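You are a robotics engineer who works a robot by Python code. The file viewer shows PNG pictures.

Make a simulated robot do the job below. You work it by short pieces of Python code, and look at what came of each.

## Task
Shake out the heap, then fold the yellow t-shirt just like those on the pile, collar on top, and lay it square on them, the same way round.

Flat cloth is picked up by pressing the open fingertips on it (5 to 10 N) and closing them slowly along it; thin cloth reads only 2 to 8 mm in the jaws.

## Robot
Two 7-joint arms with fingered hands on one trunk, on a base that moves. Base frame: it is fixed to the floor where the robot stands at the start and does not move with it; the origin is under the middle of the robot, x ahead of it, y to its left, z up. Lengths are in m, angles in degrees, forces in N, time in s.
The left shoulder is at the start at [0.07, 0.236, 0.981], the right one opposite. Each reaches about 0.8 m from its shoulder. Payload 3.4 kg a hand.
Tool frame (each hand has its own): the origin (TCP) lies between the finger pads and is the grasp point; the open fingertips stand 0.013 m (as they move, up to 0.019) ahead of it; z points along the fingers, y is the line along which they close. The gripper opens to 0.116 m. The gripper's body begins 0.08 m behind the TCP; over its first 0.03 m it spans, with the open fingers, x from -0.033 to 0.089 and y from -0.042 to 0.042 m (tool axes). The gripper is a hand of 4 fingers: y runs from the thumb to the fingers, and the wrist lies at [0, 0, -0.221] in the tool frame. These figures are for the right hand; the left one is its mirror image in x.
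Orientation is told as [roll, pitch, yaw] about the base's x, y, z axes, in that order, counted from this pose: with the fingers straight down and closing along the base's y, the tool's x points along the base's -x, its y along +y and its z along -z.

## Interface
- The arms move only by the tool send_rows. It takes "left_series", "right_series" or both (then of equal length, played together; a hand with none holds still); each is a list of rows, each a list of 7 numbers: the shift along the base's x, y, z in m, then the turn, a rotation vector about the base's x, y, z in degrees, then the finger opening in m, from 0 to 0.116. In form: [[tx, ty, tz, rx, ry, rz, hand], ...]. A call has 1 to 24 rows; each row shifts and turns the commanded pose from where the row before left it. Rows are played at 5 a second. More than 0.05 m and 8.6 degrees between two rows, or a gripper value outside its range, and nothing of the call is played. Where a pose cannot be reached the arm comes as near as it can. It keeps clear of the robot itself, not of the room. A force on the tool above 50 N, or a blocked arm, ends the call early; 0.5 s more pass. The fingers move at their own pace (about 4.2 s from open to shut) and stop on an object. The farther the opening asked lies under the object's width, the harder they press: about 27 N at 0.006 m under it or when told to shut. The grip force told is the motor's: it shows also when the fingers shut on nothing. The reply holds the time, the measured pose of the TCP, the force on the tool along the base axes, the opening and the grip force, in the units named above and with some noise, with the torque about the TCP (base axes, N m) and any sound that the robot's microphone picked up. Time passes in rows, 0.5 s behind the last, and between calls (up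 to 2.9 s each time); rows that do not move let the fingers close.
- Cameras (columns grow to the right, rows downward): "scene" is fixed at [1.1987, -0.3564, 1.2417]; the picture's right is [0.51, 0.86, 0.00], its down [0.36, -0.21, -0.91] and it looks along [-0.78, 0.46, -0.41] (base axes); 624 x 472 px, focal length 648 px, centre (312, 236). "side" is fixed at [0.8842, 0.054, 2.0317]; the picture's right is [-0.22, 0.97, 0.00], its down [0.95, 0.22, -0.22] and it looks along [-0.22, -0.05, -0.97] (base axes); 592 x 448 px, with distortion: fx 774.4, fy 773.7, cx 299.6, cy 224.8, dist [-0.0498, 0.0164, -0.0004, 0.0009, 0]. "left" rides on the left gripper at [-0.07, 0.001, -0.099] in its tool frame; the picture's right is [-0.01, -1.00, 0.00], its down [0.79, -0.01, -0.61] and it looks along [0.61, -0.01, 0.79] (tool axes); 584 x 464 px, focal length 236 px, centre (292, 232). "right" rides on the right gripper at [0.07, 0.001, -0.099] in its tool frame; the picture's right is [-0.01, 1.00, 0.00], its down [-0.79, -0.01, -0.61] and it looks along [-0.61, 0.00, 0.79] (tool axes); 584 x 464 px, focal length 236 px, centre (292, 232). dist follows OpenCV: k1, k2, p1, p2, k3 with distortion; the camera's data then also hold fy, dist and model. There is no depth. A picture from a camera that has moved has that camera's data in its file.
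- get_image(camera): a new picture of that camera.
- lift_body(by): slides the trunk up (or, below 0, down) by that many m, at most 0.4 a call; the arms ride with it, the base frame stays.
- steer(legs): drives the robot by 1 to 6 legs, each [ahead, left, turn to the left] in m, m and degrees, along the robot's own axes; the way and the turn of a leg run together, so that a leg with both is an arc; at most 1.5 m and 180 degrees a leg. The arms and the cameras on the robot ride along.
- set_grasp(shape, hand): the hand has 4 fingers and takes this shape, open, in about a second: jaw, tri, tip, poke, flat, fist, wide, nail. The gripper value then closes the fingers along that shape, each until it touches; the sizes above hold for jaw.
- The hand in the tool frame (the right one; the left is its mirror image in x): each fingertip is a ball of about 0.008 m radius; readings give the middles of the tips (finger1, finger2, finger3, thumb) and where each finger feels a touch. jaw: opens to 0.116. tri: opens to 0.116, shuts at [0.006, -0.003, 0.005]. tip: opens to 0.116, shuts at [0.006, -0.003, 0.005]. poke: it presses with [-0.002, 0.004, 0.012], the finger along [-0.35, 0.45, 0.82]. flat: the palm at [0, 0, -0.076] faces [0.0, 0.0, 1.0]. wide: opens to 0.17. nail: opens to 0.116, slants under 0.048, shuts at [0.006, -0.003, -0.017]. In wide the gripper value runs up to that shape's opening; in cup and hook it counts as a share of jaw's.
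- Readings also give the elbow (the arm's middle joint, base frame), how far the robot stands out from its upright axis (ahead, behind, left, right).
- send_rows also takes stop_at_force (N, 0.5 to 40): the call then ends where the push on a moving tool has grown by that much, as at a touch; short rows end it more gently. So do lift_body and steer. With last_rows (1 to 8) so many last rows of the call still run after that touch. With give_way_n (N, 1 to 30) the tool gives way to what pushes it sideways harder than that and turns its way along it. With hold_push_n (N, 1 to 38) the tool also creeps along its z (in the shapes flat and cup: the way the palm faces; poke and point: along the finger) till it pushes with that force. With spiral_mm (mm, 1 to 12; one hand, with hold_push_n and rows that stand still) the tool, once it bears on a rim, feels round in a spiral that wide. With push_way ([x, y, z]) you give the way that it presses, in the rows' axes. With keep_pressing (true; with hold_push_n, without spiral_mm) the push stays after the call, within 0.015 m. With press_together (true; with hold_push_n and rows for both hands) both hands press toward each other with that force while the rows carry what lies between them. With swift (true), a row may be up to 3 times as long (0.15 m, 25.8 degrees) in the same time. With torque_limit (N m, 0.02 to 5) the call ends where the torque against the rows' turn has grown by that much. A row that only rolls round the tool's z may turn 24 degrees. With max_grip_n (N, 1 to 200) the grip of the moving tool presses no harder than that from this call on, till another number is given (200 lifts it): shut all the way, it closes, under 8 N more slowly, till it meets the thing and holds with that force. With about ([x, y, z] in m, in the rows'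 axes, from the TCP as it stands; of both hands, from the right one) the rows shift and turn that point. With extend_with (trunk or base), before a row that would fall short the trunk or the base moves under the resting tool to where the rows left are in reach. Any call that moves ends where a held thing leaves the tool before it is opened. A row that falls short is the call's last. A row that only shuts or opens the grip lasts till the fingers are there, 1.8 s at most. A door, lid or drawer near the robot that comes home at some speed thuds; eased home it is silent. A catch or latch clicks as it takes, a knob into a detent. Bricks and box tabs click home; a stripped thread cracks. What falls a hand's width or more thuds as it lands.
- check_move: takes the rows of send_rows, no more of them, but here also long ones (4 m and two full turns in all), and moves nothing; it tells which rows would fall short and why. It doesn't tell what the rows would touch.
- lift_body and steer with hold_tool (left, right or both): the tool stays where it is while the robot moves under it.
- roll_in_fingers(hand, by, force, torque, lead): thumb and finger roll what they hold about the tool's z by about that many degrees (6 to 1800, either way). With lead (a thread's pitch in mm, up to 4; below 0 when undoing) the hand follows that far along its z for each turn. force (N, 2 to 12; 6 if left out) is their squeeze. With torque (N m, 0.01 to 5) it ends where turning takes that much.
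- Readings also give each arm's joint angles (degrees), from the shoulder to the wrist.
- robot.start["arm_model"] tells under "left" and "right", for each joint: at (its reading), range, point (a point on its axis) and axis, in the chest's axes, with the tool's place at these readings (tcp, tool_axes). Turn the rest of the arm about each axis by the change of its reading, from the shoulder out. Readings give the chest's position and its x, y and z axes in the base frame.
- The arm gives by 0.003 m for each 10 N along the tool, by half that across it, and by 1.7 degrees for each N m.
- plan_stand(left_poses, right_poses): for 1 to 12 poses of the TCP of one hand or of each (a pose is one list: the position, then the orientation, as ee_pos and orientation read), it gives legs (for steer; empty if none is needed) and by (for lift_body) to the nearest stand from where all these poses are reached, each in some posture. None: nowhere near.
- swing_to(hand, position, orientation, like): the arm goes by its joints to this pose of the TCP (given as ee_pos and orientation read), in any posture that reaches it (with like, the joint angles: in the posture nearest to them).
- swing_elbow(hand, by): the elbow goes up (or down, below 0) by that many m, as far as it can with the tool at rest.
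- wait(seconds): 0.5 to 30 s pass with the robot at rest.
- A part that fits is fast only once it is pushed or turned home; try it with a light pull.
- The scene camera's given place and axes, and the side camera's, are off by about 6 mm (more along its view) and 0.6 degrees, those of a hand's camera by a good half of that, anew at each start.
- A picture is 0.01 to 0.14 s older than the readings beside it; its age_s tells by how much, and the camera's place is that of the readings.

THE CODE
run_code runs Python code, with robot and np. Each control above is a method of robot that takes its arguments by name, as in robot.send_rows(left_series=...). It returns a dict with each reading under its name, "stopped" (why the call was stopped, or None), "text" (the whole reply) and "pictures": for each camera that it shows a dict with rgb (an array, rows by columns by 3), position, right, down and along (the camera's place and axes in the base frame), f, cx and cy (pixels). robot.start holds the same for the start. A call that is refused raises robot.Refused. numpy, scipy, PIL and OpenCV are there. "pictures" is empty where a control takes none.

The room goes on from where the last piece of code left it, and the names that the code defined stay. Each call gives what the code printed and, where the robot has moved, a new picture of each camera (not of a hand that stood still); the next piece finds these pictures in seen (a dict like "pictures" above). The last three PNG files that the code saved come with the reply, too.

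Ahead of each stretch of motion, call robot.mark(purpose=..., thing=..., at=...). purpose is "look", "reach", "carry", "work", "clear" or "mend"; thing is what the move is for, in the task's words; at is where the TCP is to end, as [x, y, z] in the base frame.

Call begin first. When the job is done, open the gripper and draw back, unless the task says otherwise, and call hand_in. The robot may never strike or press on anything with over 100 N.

Request:
begin()

```text
The code runs in /workdir/runs/start0.
t: 0.0
left_ee_pos: [0.4708, 0.1878, 1.0309]
left_orientation: [0.1, 0.0, 0.1]
left_contact_force: [0.0, 0.0, 0.0]
left_wrist_torque: [0.0, 0.0, 0.0]
left_finger_gap: 0.1159
left_grip_force: 0.1
left_shape: jaw
left_fingertips: [[-0.0183, 0.0658, 0.0046], [0.0184, 0.0663, 0.0042], [0.0191, -0.0656, 0.0052], [-0.0194, -0.0655, 0.0053]]
left_joint angles: [146.4, 29.8, -124.3, 78.2, -44.7, 100.2, -52.4]
left_elbow: [0.221, 0.351, 1.18]
right_ee_pos: [0.5259, -0.2107, 1.0908]
right_orientation: [-0.1, 0.1, 0.0]
right_contact_force: [0.0, 0.0, 0.0]
right_wrist_torque: [0.0, 0.0, 0.0]
right_finger_gap: 0.1159
right_grip_force: 0.0
right_shape: jaw
right_fingertips: [[0.0195, 0.0653, 0.0051], [-0.019, 0.0665, 0.0048], [-0.0194, -0.0665, 0.0046], [0.0181, -0.0666, 0.0049]]
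right_joint angles: [136.7, 15.7, -120.3, 39.9, -49.9, 115.1, 111.0]
right_elbow: [0.266, -0.286, 1.168]
trunk travel left (down, up): [-0.488, 0.452]
robot x, y, heading: [0.0027, 0.0004, 0.2]
stands out: [0.57, 0.26, 0.43, 0.36]
chest position: [0.0028, 0.0001, 0.9811]
chest axes: [[1.0, 0.0, -0.0029], [0.0, 1.0, -0.0001], [0.0029, 0.0001, 1.0]]
at 0 s; pictures: scene, right, left, side
```

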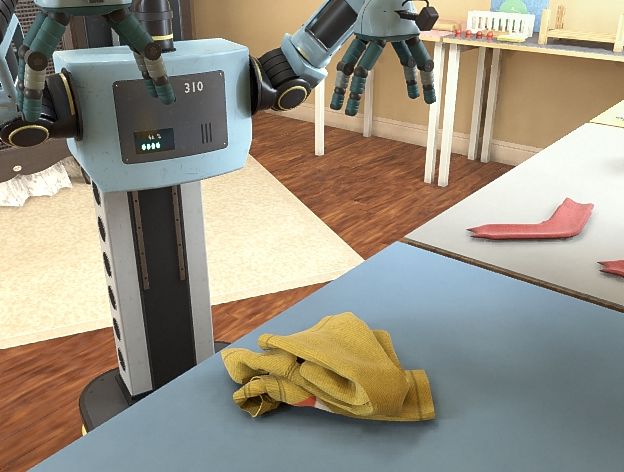

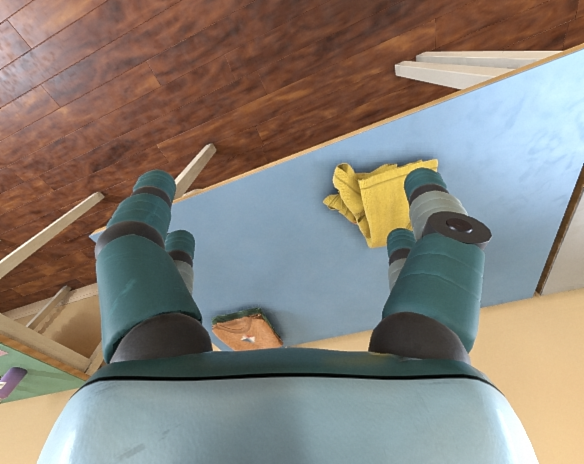

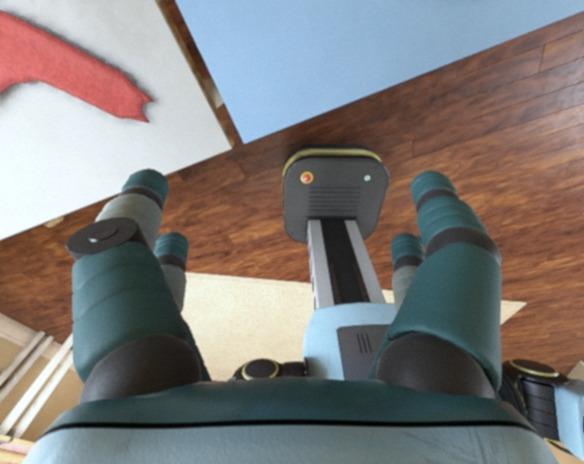

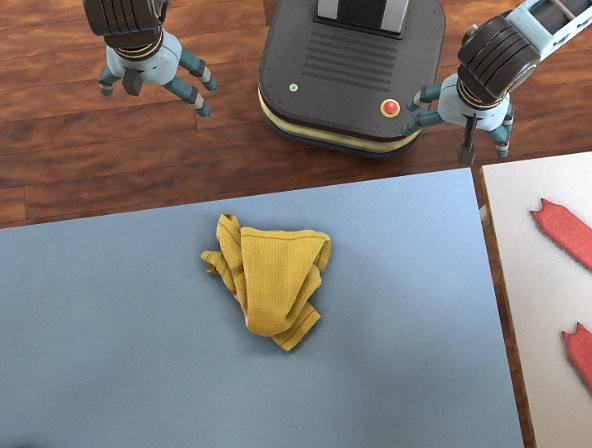

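```python
import numpy as np, cv2, json
from PIL import Image
S=robot.start
print(S.keys())
for k,p in S['pictures'].items():
    print(k,{a:(b if a!='rgb' else b.shape) for a,b in p.items()})
print(S['arm_model'])
def save(img,name,scale=2,box=None):
    im=Image.fromarray(img)
    if box: im=im.crop(box)
    im=im.resize((int(im.width*scale),int(im.height*scale)),Image.LANCZOS)
    im.save(name)
save(S['pictures']['side']['rgb'],'a.png',5,(170,190,370,370))
save(S['pictures']['right']['rgb'],'b.png',3,(150,100,500,400))
save(S['pictures']['scene']['rgb'],'c.png',4,(200,290,460,440))
```

```text
dict_keys(['stopped', 'text', 't', 'left_ee_pos', 'left_orientation', 'left_contact_force', 'left_wrist_torque', 'left_finger_gap', 'left_grip_force', 'left_shape', 'left_fingertips', 'left_joint angles', 'left_elbow', 'right_ee_pos', 'right_orientation', 'right_contact_force', 'right_wrist_torque', 'right_finger_gap', 'right_grip_force', 'right_shape', 'right_fingertips', 'right_joint angles', 'right_elbow', 'trunk travel left (down, up)', 'robot x, y, heading', 'stands out', 'chest position', 'chest axes', 'pictures', 'arm_model'])
scene {'position': array([ 1.1987, -0.3564,  1.2417]), 'right': array([0.5098, 0.8603, 0.    ]), 'down': array([ 0.3556, -0.2107, -0.9106]), 'along': array([-0.7834,  0.4642, -0.4134]), 'f': 648.4, 'cx': 312.0, 'cy': 236.0, 'age_s': 0.079, 'rgb': (472, 624, 3)}
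right {'position': array([ 0.4553, -0.2095,  1.1901]), 'right': array([ 0.0086,  1.    , -0.0027]), 'down': array([ 0.7949, -0.0052,  0.6067]), 'along': array([ 0.6066, -0.0074, -0.7949]), 'f': 235.6, 'cx': 292.0, 'cy': 232.0, 'age_s': 0.034, 'rgb': (464, 584, 3)}
left {'position': array([0.5413, 0.1872, 1.1301]), 'right': array([ 1.010e-02, -9.999e-01, -3.000e-04]), 'down': array([-0.7951, -0.0082,  0.6064]), 'along': array([-0.6064, -0.0059, -0.7951]), 'f': 235.6, 'cx': 292.0, 'cy': 232.0, 'age_s': 0.043, 'rgb': (464, 584, 3)}
side {'position': array([0.8842, 0.054 , 2.0317]), 'right': array([-0.2249,  0.9744,  0.    ]), 'down': array([ 0.9495,  0.2191, -0.2246]), 'along': array([-0.2188, -0.0505, -0.9745]), 'f': 774.4, 'cx': 299.6, 'cy': 224.8, 'fy': 773.7, 'dist': array([-0.0498,  0.0164, -0.0004,  0.0009,  0.    ]), 'model': 'radial', 'age_s': 0.087, 'rgb': (448, 592, 3)}
{'left': {'at': [146.45, 29.76, -124.34, 78.21, -44.65, 100.16, -52.38], 'range': [[-66.0, 170.0], [-23.0, 147.0], [-147.0, 147.0], [2.0, 144.0], [-164.0, 164.0], [-115.0, 115.0], [-172.0, 172.0]], 'point': [[0.0672, 0.1691, 0.0003], [0.0672, 0.236, 0.0003], [0.1064, 0.2767, 0.0598], [0.2178, 0.3511, 0.1995], [0.3028, 0.311, 0.2371], [0.4637, 0.1871, 0.274], [0.4639, 0.1872, 0.219]], 'axis': [[0.0, -1.0, -0.0001], [-0.835, -0.0001, 0.5503], [-0.4777, -0.4962, -0.7249], [0.5354, 0.4897, -0.6881], [-0.7794, 0.6004, -0.1792], [0.6096, 0.7927, 0.0047], [-0.0051, -0.002, 1.0]], 'slides': [False, False, False, False, False, False, False], 'tcp': [0.4648, 0.1875, 0.0526], 'tool_axes': [[-1.0, -0.001, -0.0051], [-0.001, 1.0, 0.002], [0.0051, 0.002, -1.0]]}, 'right': {'at': [136.75, 15.71, -120.27, 39.93, -49.89, 115.1, 111.04], 'range': [[-66.0, 170.0], [-23.0, 147.0], [-147.0, 147.0], [2.0, 144.0], [-164.0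, 164.0], [-115.0, 115.0], [-172.0, 172.0]], 'point': [[0.0672, -0.1693, 0.0003], [0.0672, -0.2362, 0.0003], [0.1211, -0.2584, 0.0579], [0.2621, -0.2865, 0.1876], [0.3445, -0.2781, 0.2458], [0.5185, -0.2108, 0.3341], [0.5188, -0.2109, 0.2791]], 'axis': [[0.0, -1.0, -0.0001], [0.7303, 0.0001, -0.6831], [0.6576, -0.2709, 0.703], [-0.5375, 0.4852, 0.6897], [0.8431, 0.3258, 0.4278], [-0.3594, 0.9332, -0.0024], [0.0045, -0.0008, -1.0]], 'slides': [False, False, False, False, False, False, False], 'tcp': [0.5195, -0.211, 0.1127], 'tool_axes': [[-1.0, -0.0005, -0.0045], [-0.0005, 1.0, -0.0008], [0.0045, -0.0008, -1.0]]}}
at 0 s; pictures: a.png, b.png, c.png
```

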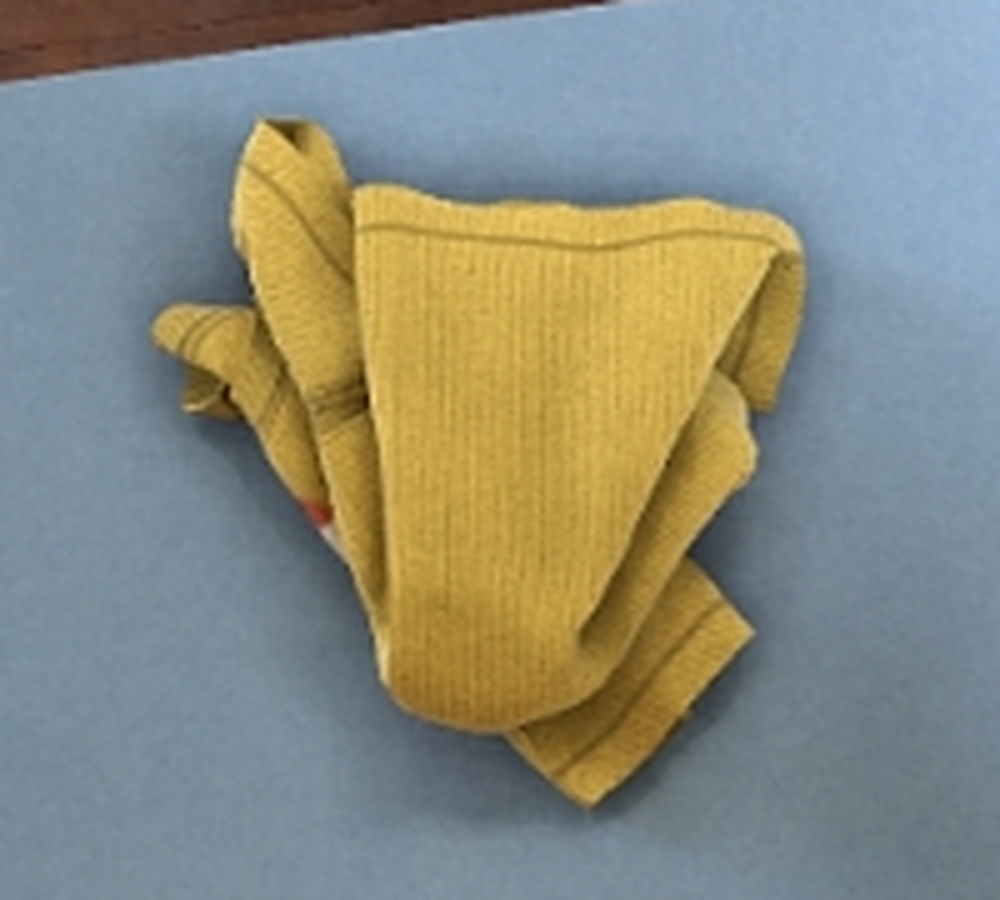

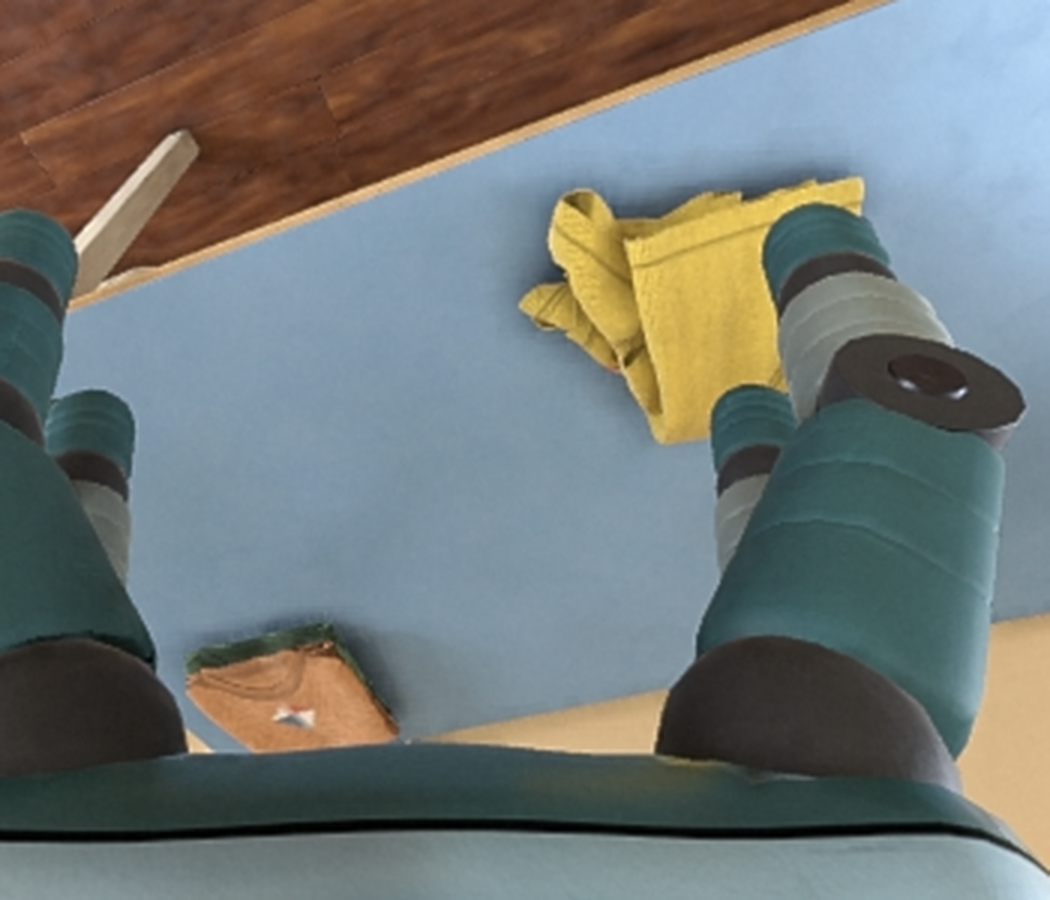

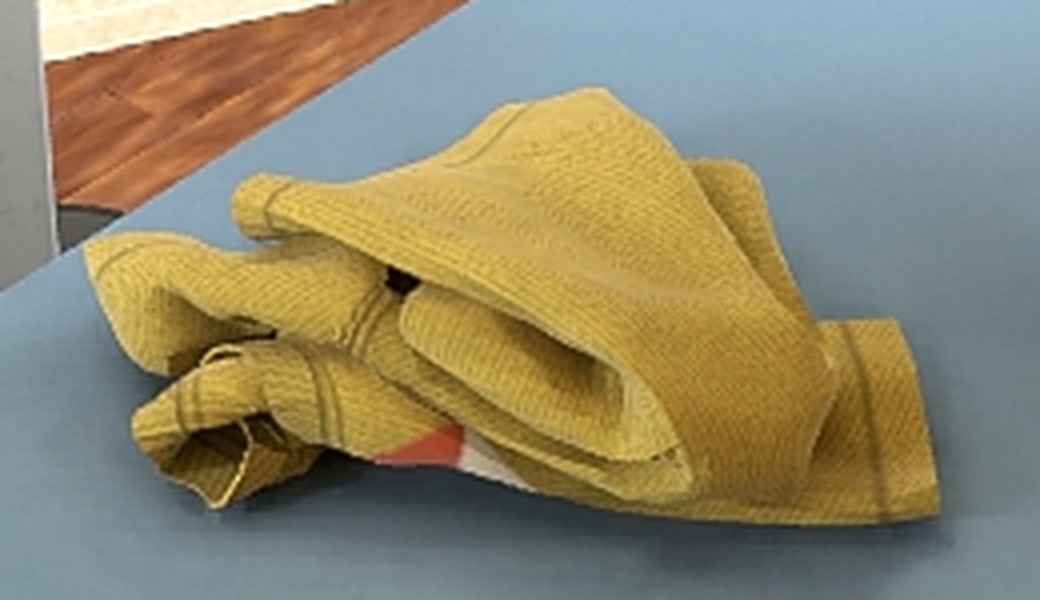

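```python
def ray(p,u,v):
    fx=p['f']; fy=p.get('fy',fx)
    if 'dist' in p and p['dist'] is not None:
        K=np.array([[fx,0,p['cx']],[0,fy,p['cy']],[0,0,1.]])
        xy=cv2.undistortPoints(np.array([[[u,v]]],float),K,np.array(p['dist'],float))[0,0]
    else: xy=[(u-p['cx'])/fx,(v-p['cy'])/fy]
    d=np.array(p['along'])+xy[0]*np.array(p['right'])+xy[1]*np.array(p['down'])
    return np.array(p['position'],float),d/np.linalg.norm(d)
def onz(p,u,v,z):
    o,d=ray(p,u,v); return o+d*(z-o[2])/d[2]
def proj(p,X):
    X=np.asarray(X,float); D=X-np.array(p['position'])
    z=D@np.array(p['along']); x=D@np.array(p['right'])/z; y=D@np.array(p['down'])/z
    if 'dist' in p and p['dist'] is not None:
        k1,k2,p1,p2,k3=p['dist']; r2=x*x+y*y; q=1+k1*r2+k2*r2*r2+k3*r2**3
        x,y=x*q+2*p1*x*y+p2*(r2+2*x*x), y*q+p1*(r2+2*y*y)+2*p2*x*y
    u=x*p['f']+p['cx']; v=y*p.get('fy',p['f'])+p['cy']
    u=np.where(z>0.01,u,-1e4)
    return np.stack([u,v],-1)
def tri(*obs):
    A=np.zeros((3,3));b=np.zeros(3);R=[]
    for p,u,v in obs:
        o,d=ray(p,u,v); M=np.eye(3)-np.outer(d,d); A+=M;b+=M@o;R.append((o,M))
    X=np.linalg.solve(A,b)
    return X,[float(np.linalg.norm(M@(X-o))) for o,M in R]
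P0=S['pictures']
print('corner',tri((P0['side'],471,167.5),(P0['scene'],398,241),(P0['left'],244,144)))
print('corner',tri((P0['side'],471,167.5),(P0['scene'],398,241)))
print('hem corner',tri((P0['side'],170+590/5,190+808/5),(P0['scene'],200+940/4,290+512/4)))
print('hem corner2',tri((P0['side'],170+755/5,190+632/5),(P0['scene'],200+897/4,290+320/4)))
print('top corner',tri((P0['side'],170+358/5,190+188/5),(P0['scene'],200+238/4,290+195/4),(P0['right'],150+625/3,100+238/3)))
print('sleeve tip',tri((P0['side'],170+262/5,190+120/5),(P0['scene'],200+84/4,290+245/4),(P0['right'],150+563/3,100+197/3)))
print('collar tip',tri((P0['side'],170+152/5,190+330/5),(P0['scene'],200+135/4,290+425/4),(P0['right'],150+520/3,100+305/3)))
```

```text
corner (array([0.4445755 , 0.25029957, 0.79817208]), [0.004664602713749696, 0.002500206346007251, 0.00468743827152648])
corner (array([0.44968675, 0.24714264, 0.80096815]), [0.0017501612103833315, 0.0017501612103833003])
hem corner (array([0.81164626, 0.0184434 , 0.80044159]), [5.174428988945687e-05, 5.1744289889332324e-05])
hem corner2 (array([0.74660153, 0.05724224, 0.80453335]), [0.00043850227021213024, 0.0004385022702121208])
top corner (array([ 0.63199032, -0.09602085,  0.82488866]), [0.006748126230964792, 0.008067988196222104, 0.008191871527888549])
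sleeve tip (array([ 0.61315006, -0.13349094,  0.81124179]), [0.007807017802974008, 0.005791321661446173, 0.006850340603491802])
collar tip (array([ 0.68687025, -0.1514731 ,  0.80390229]), [0.008422069090975697, 0.006527938956124885, 0.007196222803676775])
at 0 s; pictures: none, as the robot has not moved
```

```python
ZT=0.798
for u,v in [(471,167.5),(300,189),(0,229),(520,448)]:
    print('side',onz(P0['side'],u,v,ZT).round(3))
for u,v in [(90,237),(175,201),(440,101),(583,48),(535,296),(283,347),(584,168)]:
    print('right',onz(P0['right'],u,v,ZT).round(3))
for u,v in [(212,325),(260,312),(283,346),(235,352)]:
    print('pile',onz(P0['right'],u,v,ZT+0.03).round(3))
def topview(p,z,x0,x1,y0,y1,res=0.001,T=None,grid=0.05):
    # image: up = +x, left = +y
    xs=np.arange(x1,x0,-res); ys=np.arange(y1,y0,-res)
    X,Y=np.meshgrid(xs,ys,indexing='ij')
    Pw=np.stack([X,Y,np.full_like(X,z)],-1)
    if T is not None: Pw=T(Pw)
    uv=proj(p,Pw).astype(np.float32)
    im=cv2.remap(p['rgb'],uv[...,0],uv[...,1],cv2.INTER_CUBIC)
    im=np.ascontiguousarray(im)
    if grid:
        ov=im.copy()
        for x in np.arange(np.ceil(x0/grid)*grid,x1,grid):
            r=int(round((x1-x)/res)); cv2.line(ov,(0,r),(im.shape[1],r),(255,255,255),1); cv2.putText(im,'%.2f'%x,(2,r-2),0,0.4,(0,0,0),1);cv2.putText(ov,'%.2f'%x,(2,r-2),0,0.4,(0,0,0),1)
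        for y in np.arange(np.ceil(y0/grid)*grid,y1,grid):
            c=int(round((y1-y)/res)); cv2.line(ov,(c,0),(c,im.shape[0]),(255,255,255),1); cv2.putText(im,'%.2f'%y,(c+2,12),0,0.4,(0,0,0),1);cv2.putText(ov,'%.2f'%y,(c+2,12),0,0.4,(0,0,0),1)
        im=cv2.addWeighted(im,0.7,ov,0.3,0)
    return im
Image.fromarray(topview(P0['right'],ZT,0.3,1.7,-1.2,0.6,0.0016,grid=0.1)).save('a.png')
Image.fromarray(topview(P0['side'],ZT,0.3,1.7,-1.2,0.6,0.0016,grid=0.1)).save('b.png')
save(P0['right']['rgb'],'c.png',10,(200,295,300,360))
```

```text
side [0.447 0.246 0.798]
side [ 0.548 -0.023  0.798]
side [ 0.725 -0.489  0.798]
side [0.876 0.401 0.798]
right [ 0.765 -0.644  0.798]
right [ 0.679 -0.435  0.798]
right [0.514 0.006 0.798]
right [0.454 0.17  0.798]
right [0.97  0.424 0.798]
right [ 1.237 -0.247  0.798]
right [0.619 0.293 0.798]
pile [ 1.054 -0.437  0.828]
pile [ 0.994 -0.299  0.828]
pile [ 1.171 -0.244  0.828]
pile [ 1.209 -0.398  0.828]
at 0 s; pictures: a.png, b.png, c.png
```

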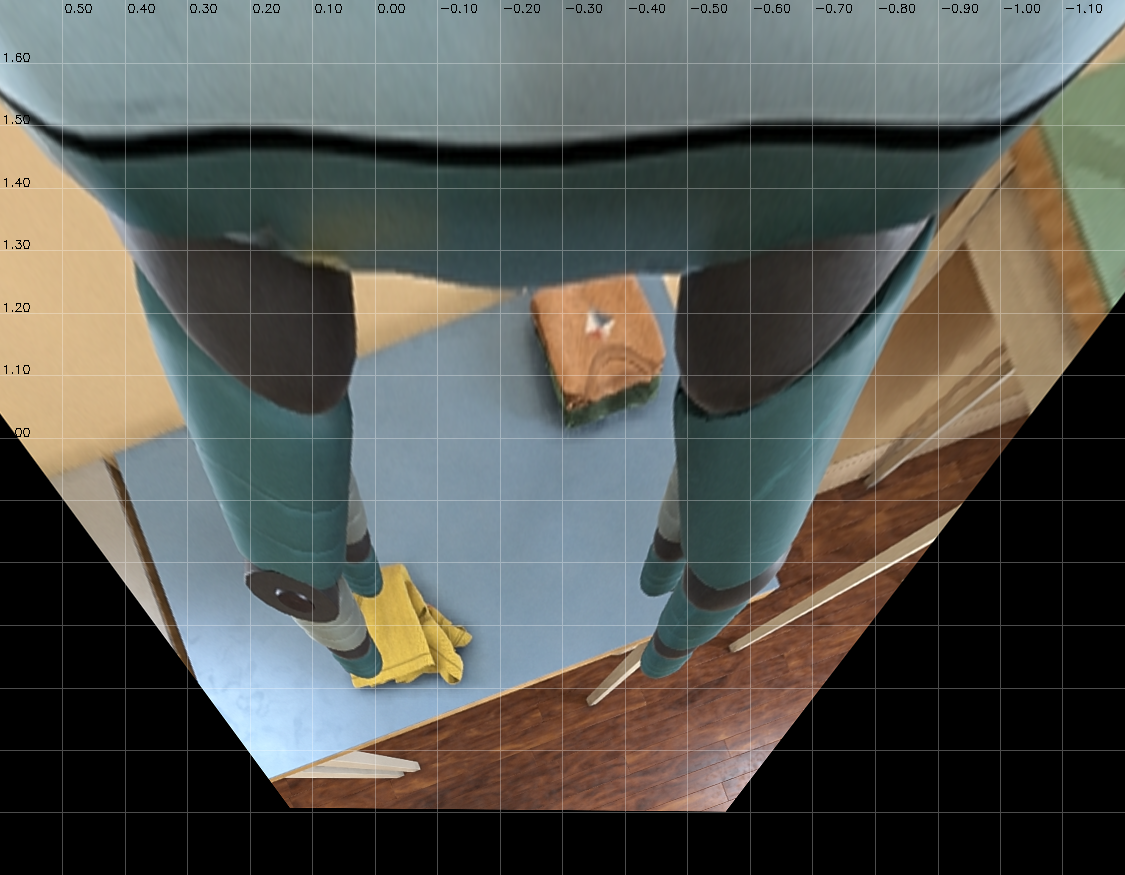

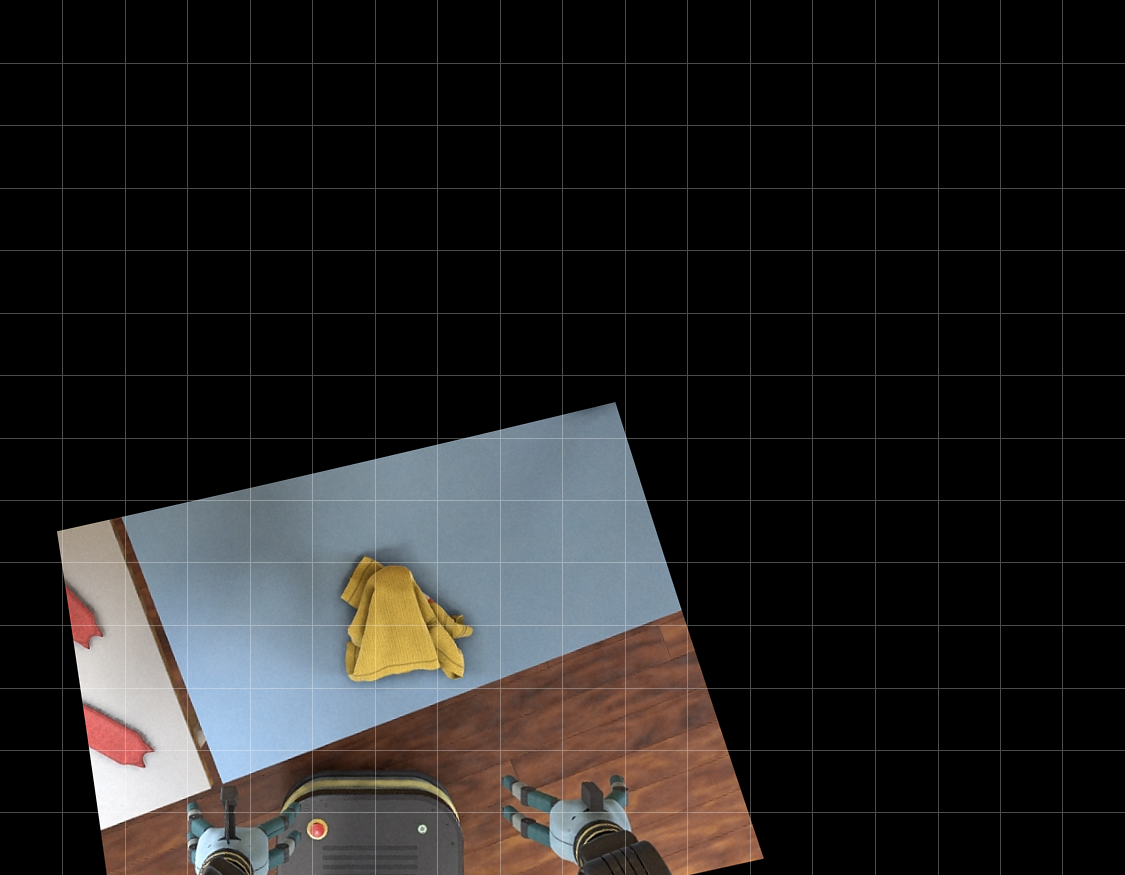

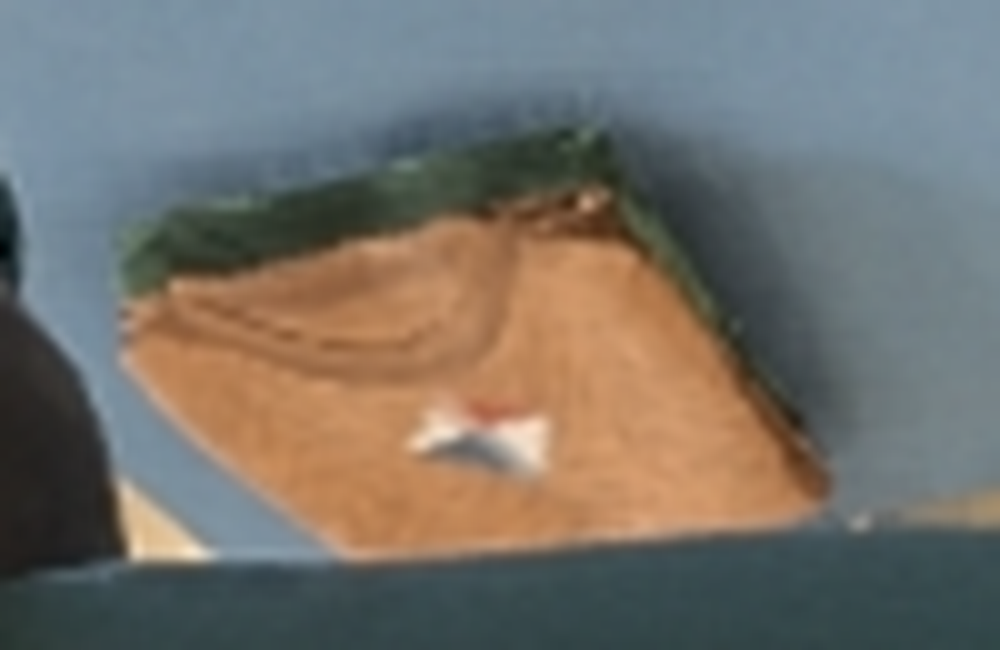

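```python
TH=np.radians(20.7)
U=np.array([np.cos(TH),np.sin(TH),0]);V=np.array([-np.sin(TH),np.cos(TH),0]);Z=np.array([0,0,1.])
RT=np.stack([U,V,Z],1)
def t2b(p): return np.asarray(p,float)@RT.T
def b2t(p): return np.asarray(p,float)@RT
for u,v in [(471,167.5),(300,189),(0,229),(520,448),(0,447),(300,447)]:
    print('side',b2t(onz(P0['side'],u,v,ZT)).round(3))
for u,v in [(90,237),(175,201),(440,101),(583,48),(535,296),(283,347),(584,168)]:
    print('right',b2t(onz(P0['right'],u,v,ZT)).round(3))
for u,v in [(397,68),(418,56),(210,147),(98,196)]:
    print('leg',b2t(onz(P0['right'],u,v,0)).round(3))
print('estop',tri((P0['side'],390,106),(P0['left'],307,177)))
print('led',tri((P0['side'],293,87),(P0['left'],367,178)))
for u,v in [(330,135),(262,90),(440,60),(345,152)]:
    print('base',onz(P0['side'],u,v,0.24).round(3),onz(P0['side'],u,v,0.15).round(3))
for u,v in [(360,25),(320,15),(405,32)]:
    print('col',onz(P0['side'],u,v,0.26).round(3))
for u,v in [(81,200),(125,185),(250,165),(250,50),(75,55)]:
    o,d=ray(P0['scene'],u,v); print('chest',(o+d*(0.12-o[0])/d[0]).round(3))
save(P0['left']['rgb'],'a.png',2)
save(P0['scene']['rgb'],'b.png',2)
save(P0['right']['rgb'],'c.png',2)
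```

```text
side [0.506 0.072 0.798]
side [ 0.504 -0.215  0.798]
side [ 0.505 -0.714  0.798]
side [0.961 0.066 0.798]
side [ 0.853 -0.732  0.798]
side [ 0.913 -0.271  0.798]
right [ 0.488 -0.873  0.798]
right [ 0.481 -0.647  0.798]
right [ 0.483 -0.176  0.798]
right [ 0.485 -0.001  0.798]
right [1.058 0.054 0.798]
right [ 1.07  -0.669  0.798]
right [0.682 0.055 0.798]
leg [0.557 0.027 0.   ]
leg [0.546 0.111 0.   ]
leg [ 0.553 -0.877  0.   ]
leg [ 0.559 -1.628  0.   ]
estop (array([0.08965727, 0.11438128, 0.12263076]), [0.0002398660135681586, 0.00023986601356820533])
led (array([ 0.11763842, -0.139385  ,  0.18369449]), [0.002574434591673018, 0.0025744345916731016])
base [ 0.246 -0.017  0.24 ] [ 0.214 -0.021  0.15 ]
base [ 0.169 -0.207  0.24 ] [ 0.133 -0.22   0.15 ]
base [-0.01   0.208  0.24 ] [-0.055  0.216  0.15 ]
base [0.28  0.028 0.24 ] [0.25  0.026 0.15 ]
col [-0.048 -0.006  0.26 ]
col [-0.053 -0.11   0.26 ]
col [-0.055  0.108  0.26 ]
chest [ 0.12  -0.171  0.844]
chest [ 0.12  -0.095  0.857]
chest [0.12  0.145 0.853]
chest [0.12  0.154 1.066]
chest [ 0.12  -0.146  1.081]
at 0 s; pictures: a.png, b.png, c.png
```

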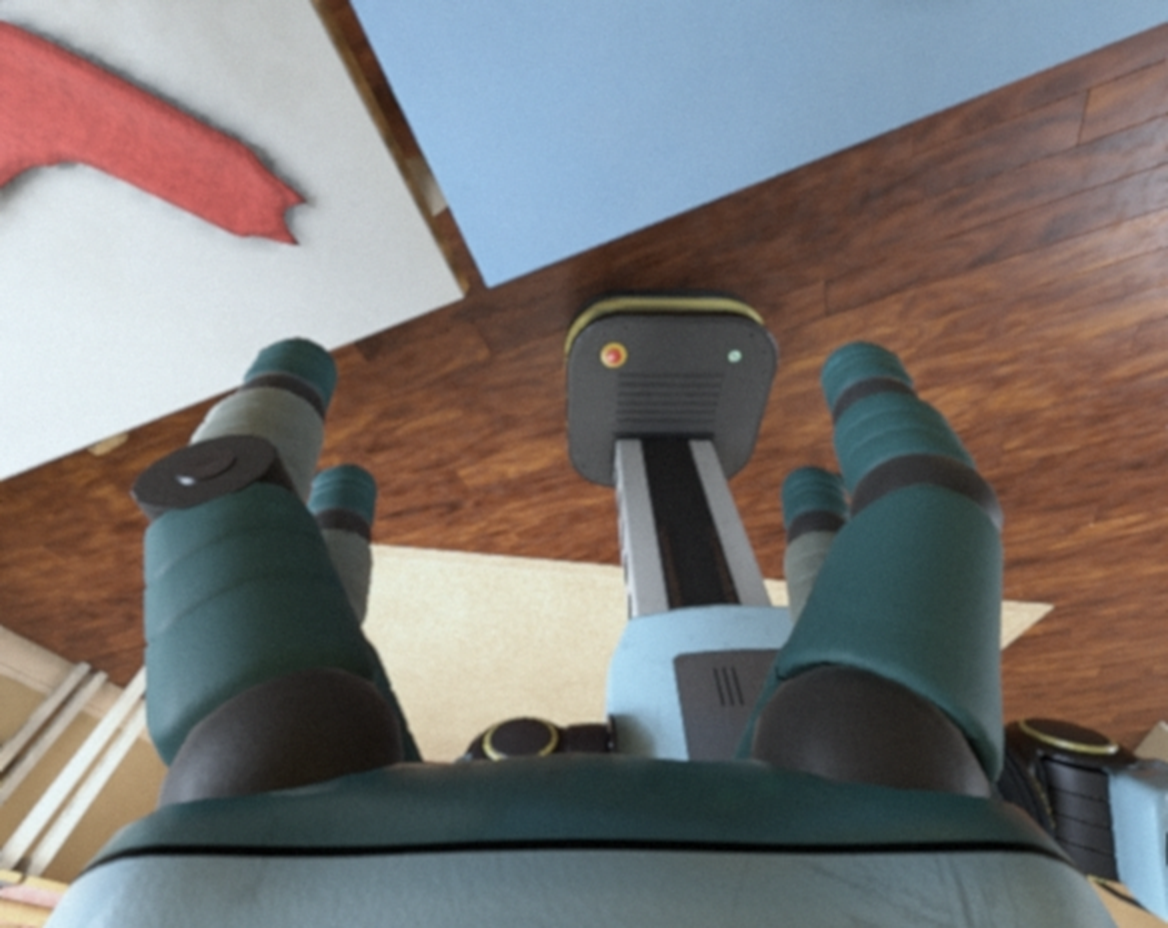

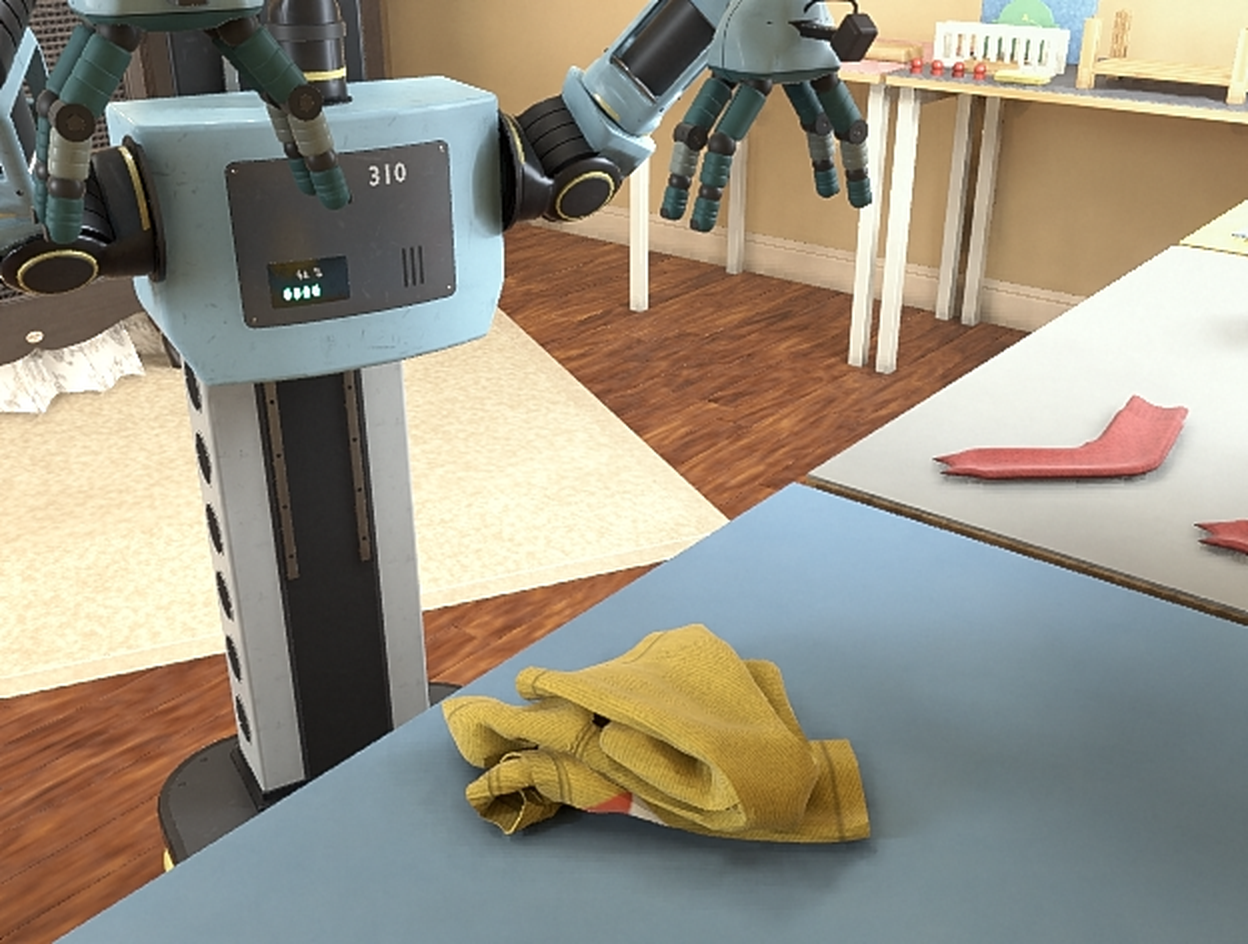

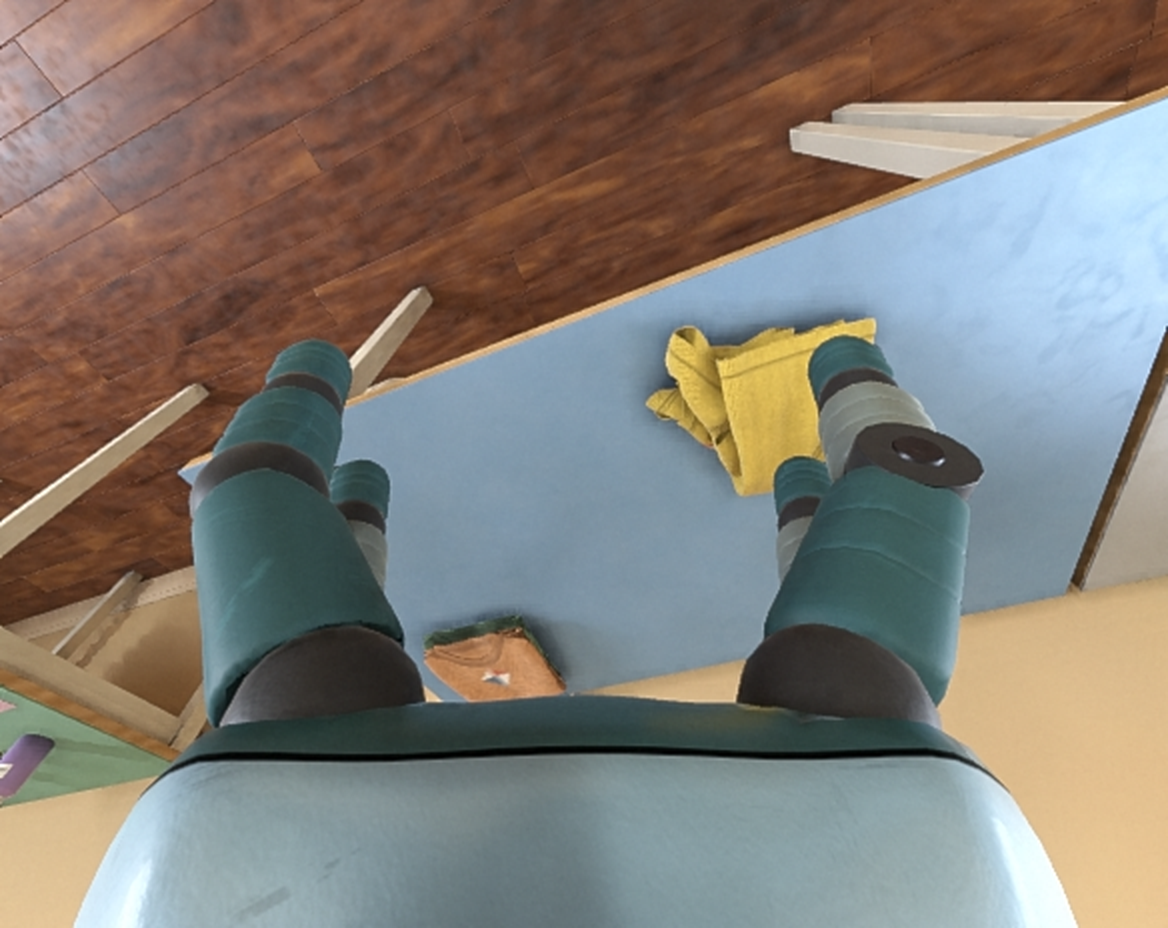

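```python
from scipy.spatial.transform import Rotation as Rot
from scipy.optimize import least_squares
AM=S['arm_model']
R0=np.diag([-1.,1,-1])
def ori2R(o): return Rot.from_euler('xyz',o,degrees=True).as_matrix()@R0
def R2ori(R): return Rot.from_matrix(R@R0.T).as_euler('xyz',degrees=True)
def fk(hand,q):
    m=AM[hand]; R=np.eye(3); t=np.zeros(3); pts=[]
    for i in range(7):
        a=np.array(m['axis'][i]);a/=np.linalg.norm(a);p=np.array(m['point'][i])
        pts.append(R@p+t)
        Ri=Rot.from_rotvec(a*np.radians(q[i]-m['at'][i])).as_matrix()
        t=R@(p-Ri@p)+t; R=R@Ri
    return R@np.array(m['tcp'])+t, R@np.array(m['tool_axes']).T, pts
def ik(hand,p,R,q0):
    rg=np.array(AM[hand]['range']); q0=np.clip(np.array(q0,float),rg[:,0]+1.5,rg[:,1]-1.5)
    def f(q):
        pp,RR,_=fk(hand,q)
        return np.r_[(pp-p)*100,Rot.from_matrix(RR@R.T).as_rotvec()*20,(q-q0)*0.0005,((q-rg.mean(1))/(rg[:,1]-rg[:,0])*2)**3*0.05]
    s=least_squares(f,q0,bounds=(rg[:,0]+1,rg[:,1]-1))
    pp,RR,pts=fk(hand,s.x)
    return s.x,np.linalg.norm(pp-p),np.degrees(np.linalg.norm(Rot.from_matrix(RR@R.T).as_rotvec())),pts
for h in (0.98,1.1,1.2,1.3):
    print('shoulder h',h)
    for p in [(0.28,-0.12,0.8),(0.28,0.08,0.8),(0.4,0,0.8),(0.63,-0.2,0.8),(0.63,0.05,0.8),(0.6,-0.12,1.25),(0.4,-0.12,1.25)]:
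        q,e,er,pts=ik('right',np.array(p)-[0,0,h],ori2R([0,0,90]),[60,30,-60,80,0,60,0] if h>1.05 else S['right_joint angles'])
        print(p,q.round(0),round(e,3),round(er,1),(pts[3]+[0,0,h]).round(2))
```

```text
shoulder h 0.98
(0.28, -0.12, 0.8) [ 118.   48. -105.  141.  -74.   79.   90.] 0.0 0.0 [ 0.25 -0.42  1.07]
(0.28, 0.08, 0.8) [ 115.    1. -100.  109.  -68.   74.  102.] 0.0 0.0 [ 0.32 -0.21  1.09]
(0.4, 0, 0.8) [ 112.   17. -106.  101.  -70.   78.   80.] 0.0 0.0 [ 0.32 -0.29  1.08]
(0.63, -0.2, 0.8) [ 100.   15. -109.   37.  -71.   88.   20.] 0.0 0.0 [ 0.34 -0.28  1.02]
(0.63, 0.05, 0.8) [  97.  -21. -115.   11.  -63.   84.   32.] 0.024 7.5 [ 0.31 -0.11  1.  ]
(0.6, -0.12, 1.25) [ 138.   -3. -103.   11.  -66.  111.   18.] 0.079 23.1 [ 0.25 -0.2   1.18]
(0.4, -0.12, 1.25) [ 169.    3. -146.   47.  -12.  114.   26.] 0.028 10.9 [ 0.14 -0.24  1.24]
shoulder h 1.1
(0.28, -0.12, 0.8) [  76.   49.  -96.  139. -108.   86.   92.] 0.0 0.0 [ 0.26 -0.42  1.05]
(0.28, 0.08, 0.8) [  92.   -0. -105.  107.  -93.   75.  107.] 0.0 0.0 [ 0.34 -0.21  1.1 ]
(0.4, 0, 0.8) [  91.   17. -105.  100.  -91.   75.   83.] 0.0 0.0 [ 0.34 -0.29  1.1 ]
(0.63, -0.2, 0.8) [  86.   13. -105.   33.  -78.   78.   19.] 0.0 0.0 [ 0.34 -0.27  1.08]
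(0.63, 0.05, 0.8) [  82.  -21. -100.   11.  -85.   74.   33.] 0.026 8.0 [ 0.31 -0.11  1.06]
(0.6, -0.12, 1.25) [ 128.   -4. -105.   11.  -66.  112.   18.] 0.041 11.7 [ 0.28 -0.19  1.26]
(0.4, -0.12, 1.25) [ 151.   20. -112.   67.  -38.  114.   47.] 0.0 0.0 [ 0.21 -0.31  1.33]
shoulder h 1.2
(0.28, -0.12, 0.8) [  56.   47.  -97.  129. -128.   82.   87.] 0.0 0.0 [ 0.24 -0.42  1.08]
(0.28, 0.08, 0.8) [  71.    0. -108.   98. -112.   76.  104.] 0.0 0.0 [ 0.32 -0.21  1.1 ]
(0.4, 0, 0.8) [  76.   14. -106.   91. -105.   71.   81.] 0.0 0.0 [ 0.33 -0.28  1.13]
(0.63, -0.2, 0.8) [  73.    2. -103.   11.  -80.   70.    9.] 0.006 1.7 [ 0.33 -0.22  1.12]
(0.63, 0.05, 0.8) [  73.  -20. -109.   11.  -82.   61.   33.] 0.038 10.7 [ 0.3  -0.12  1.12]
(0.6, -0.12, 1.25) [ 119.   -5. -106.   11.  -66.  111.   18.] 0.014 4.2 [ 0.31 -0.18  1.33]
(0.4, -0.12, 1.25) [135.  33. -97.  91. -51. 106.  61.] 0.0 0.0 [ 0.24 -0.36  1.37]
shoulder h 1.3
(0.28, -0.12, 0.8) [  43.   41.  -97.  112. -139.   72.   81.] 0.0 0.0 [ 0.22 -0.4   1.14]
(0.28, 0.08, 0.8) [  55.   -1. -109.   82. -124.   71.   96.] 0.0 0.0 [ 0.29 -0.2   1.14]
(0.4, 0, 0.8) [  62.    9. -107.   74. -113.   64.   75.] 0.0 0.0 [ 0.31 -0.25  1.17]
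(0.63, -0.2, 0.8) [ 62.   3. -89.  11. -97.  56.  10.] 0.026 6.9 [ 0.31 -0.22  1.17]
(0.63, 0.05, 0.8) [  62.  -18. -100.   11.  -97.   49.   34.] 0.062 14.8 [ 0.29 -0.12  1.18]
(0.6, -0.12, 1.25) [ 112.    4. -107.   31.  -66.  102.   26.] 0.0 0.0 [ 0.32 -0.23  1.4 ]
(0.4, -0.12, 1.25) [123.  39. -96. 106. -62.  97.  68.] 0.0 0.0 [ 0.26 -0.39  1.42]
at 0 s; pictures: none, as the robot has not moved
```

```python
LAST=S
def leg_to(x,y,h,cur):
    cx,cy,ch=cur; c=np.radians(ch)
    d=np.array([[np.cos(c),np.sin(c)],[-np.sin(c),np.cos(c)]])@np.array([x-cx,y-cy])
    th=np.radians(h-ch)
    if abs(th)<1e-4: return [float(d[0]),float(d[1]),0.]
    M=np.array([[np.sin(th),-(1-np.cos(th))],[1-np.cos(th),np.sin(th)]])/th
    a=np.linalg.solve(M,d); return [float(a[0]),float(a[1]),float(h-ch)]
tgt=t2b([0.27,-0.35,0])
leg=leg_to(tgt[0],tgt[1],20.7,S['robot x, y, heading']); print(tgt,leg)
robot.mark(purpose='reach',thing='the heap (yellow t-shirt)',at=[float(a) for a in t2b([0.79,-0.56,1.09])])
r=robot.steer(legs=[leg]); LAST=r
print(r['text'])
```

```text
[ 0.37628608 -0.2319672   0.        ] [0.32698480260286306, -0.2978593682210462, 20.5]
t: 3.1
left_ee_pos: [0.7467, 0.0994, 1.0308]
left_orientation: [0.1, 0.1, 19.9]
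left_contact_force: [-0.7, -0.3, 0.9]
left_wrist_torque: [0.04, -0.12, 0.0]
left_finger_gap: 0.1159
left_grip_force: 0.1
left_shape: jaw
left_fingertips: [[-0.0183, 0.0658, 0.0046], [0.0184, 0.0663, 0.0042], [0.0191, -0.0656, 0.0052], [-0.0194, -0.0655, 0.0053]]
left_joint angles: [146.4, 29.7, -124.3, 78.1, -44.6, 100.2, -52.4]
left_elbow: [0.456, 0.169, 1.18]
right_ee_pos: [0.9337, -0.2563, 1.0902]
right_orientation: [-0.1, 0.2, 19.9]
right_contact_force: [0.7, 0.8, 0.1]
right_wrist_torque: [-0.12, 0.12, 0.02]
right_finger_gap: 0.1159
right_grip_force: 0.1
right_shape: jaw
right_fingertips: [[0.0195, 0.0653, 0.0051], [-0.019, 0.0665, 0.0048], [-0.0194, -0.0665, 0.0046], [0.0181, -0.0666, 0.0049]]
right_joint angles: [136.6, 15.5, -120.3, 39.6, -49.9, 115.2, 110.9]
right_elbow: [0.714, -0.415, 1.168]
trunk travel left (down, up): [-0.488, 0.452]
robot x, y, heading: [0.364, -0.2375, 20.1]
stands out: [0.57, 0.26, 0.43, 0.36]
chest position: [0.37, -0.2356, 0.9811]
chest axes: [[0.9407, 0.3392, -0.0034], [-0.3392, 0.9407, 0.0001], [0.0032, 0.0011, 1.0]]
at 3 s; pictures: scene, right, left, side
```

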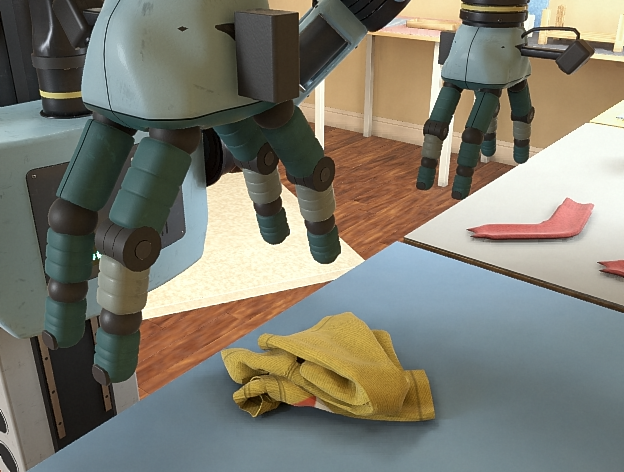

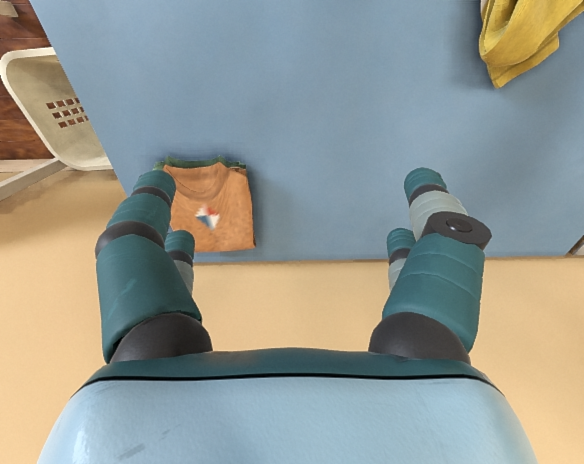

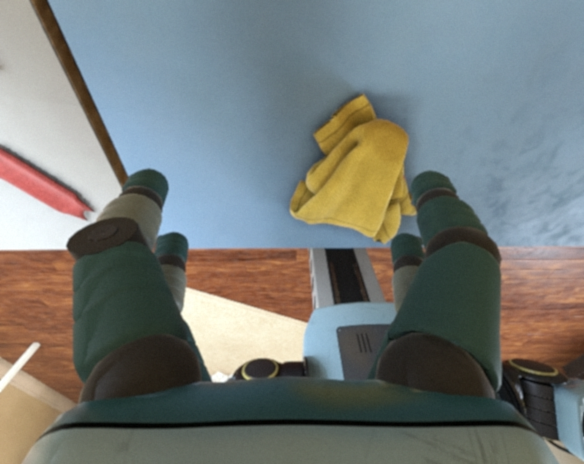

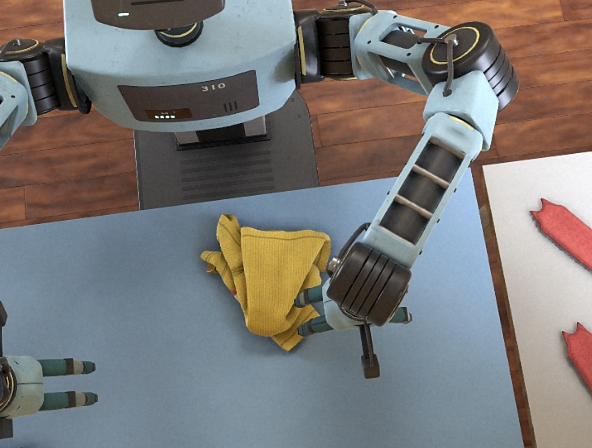

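```python
P1=dict(seen); R1=LAST
def tips(r,h):
    R=ori2R(r[h+'_orientation']); return np.array(r[h+'_ee_pos'])+np.array(r[h+'_fingertips'])@R.T
def overlay(p,pts,scale=2,box=None):
    im=Image.fromarray(p['rgb']); b=box or (0,0,im.width,im.height)
    im=np.array(im.crop(b).resize((int((b[2]-b[0])*scale),int((b[3]-b[1])*scale)),Image.LANCZOS))
    for X in pts:
        u,v=proj(p,X); 
        if -1000<u<2000 and -1000<v<2000:
            rad=0.008*p['f']/((X-p['position'])@p['along'])*scale
            c=(int((u+0.5-b[0])*scale),int((v+0.5-b[1])*scale))
            cv2.circle(im,c,int(abs(rad)),(255,0,0),1); cv2.circle(im,c,1,(255,0,0),-1)
    return im
pts=np.r_[tips(R1,'left'),tips(R1,'right')]
Image.fromarray(overlay(P1['scene'],pts,2)).save('a.png')
Image.fromarray(overlay(P1['side'],pts,2.5,(0,200,450,448))).save('b.png')
save(P1['right']['rgb'],'c.png',7,(135,140,275,270))
```

```text
at 3 s; pictures: a.png, b.png, c.png
```

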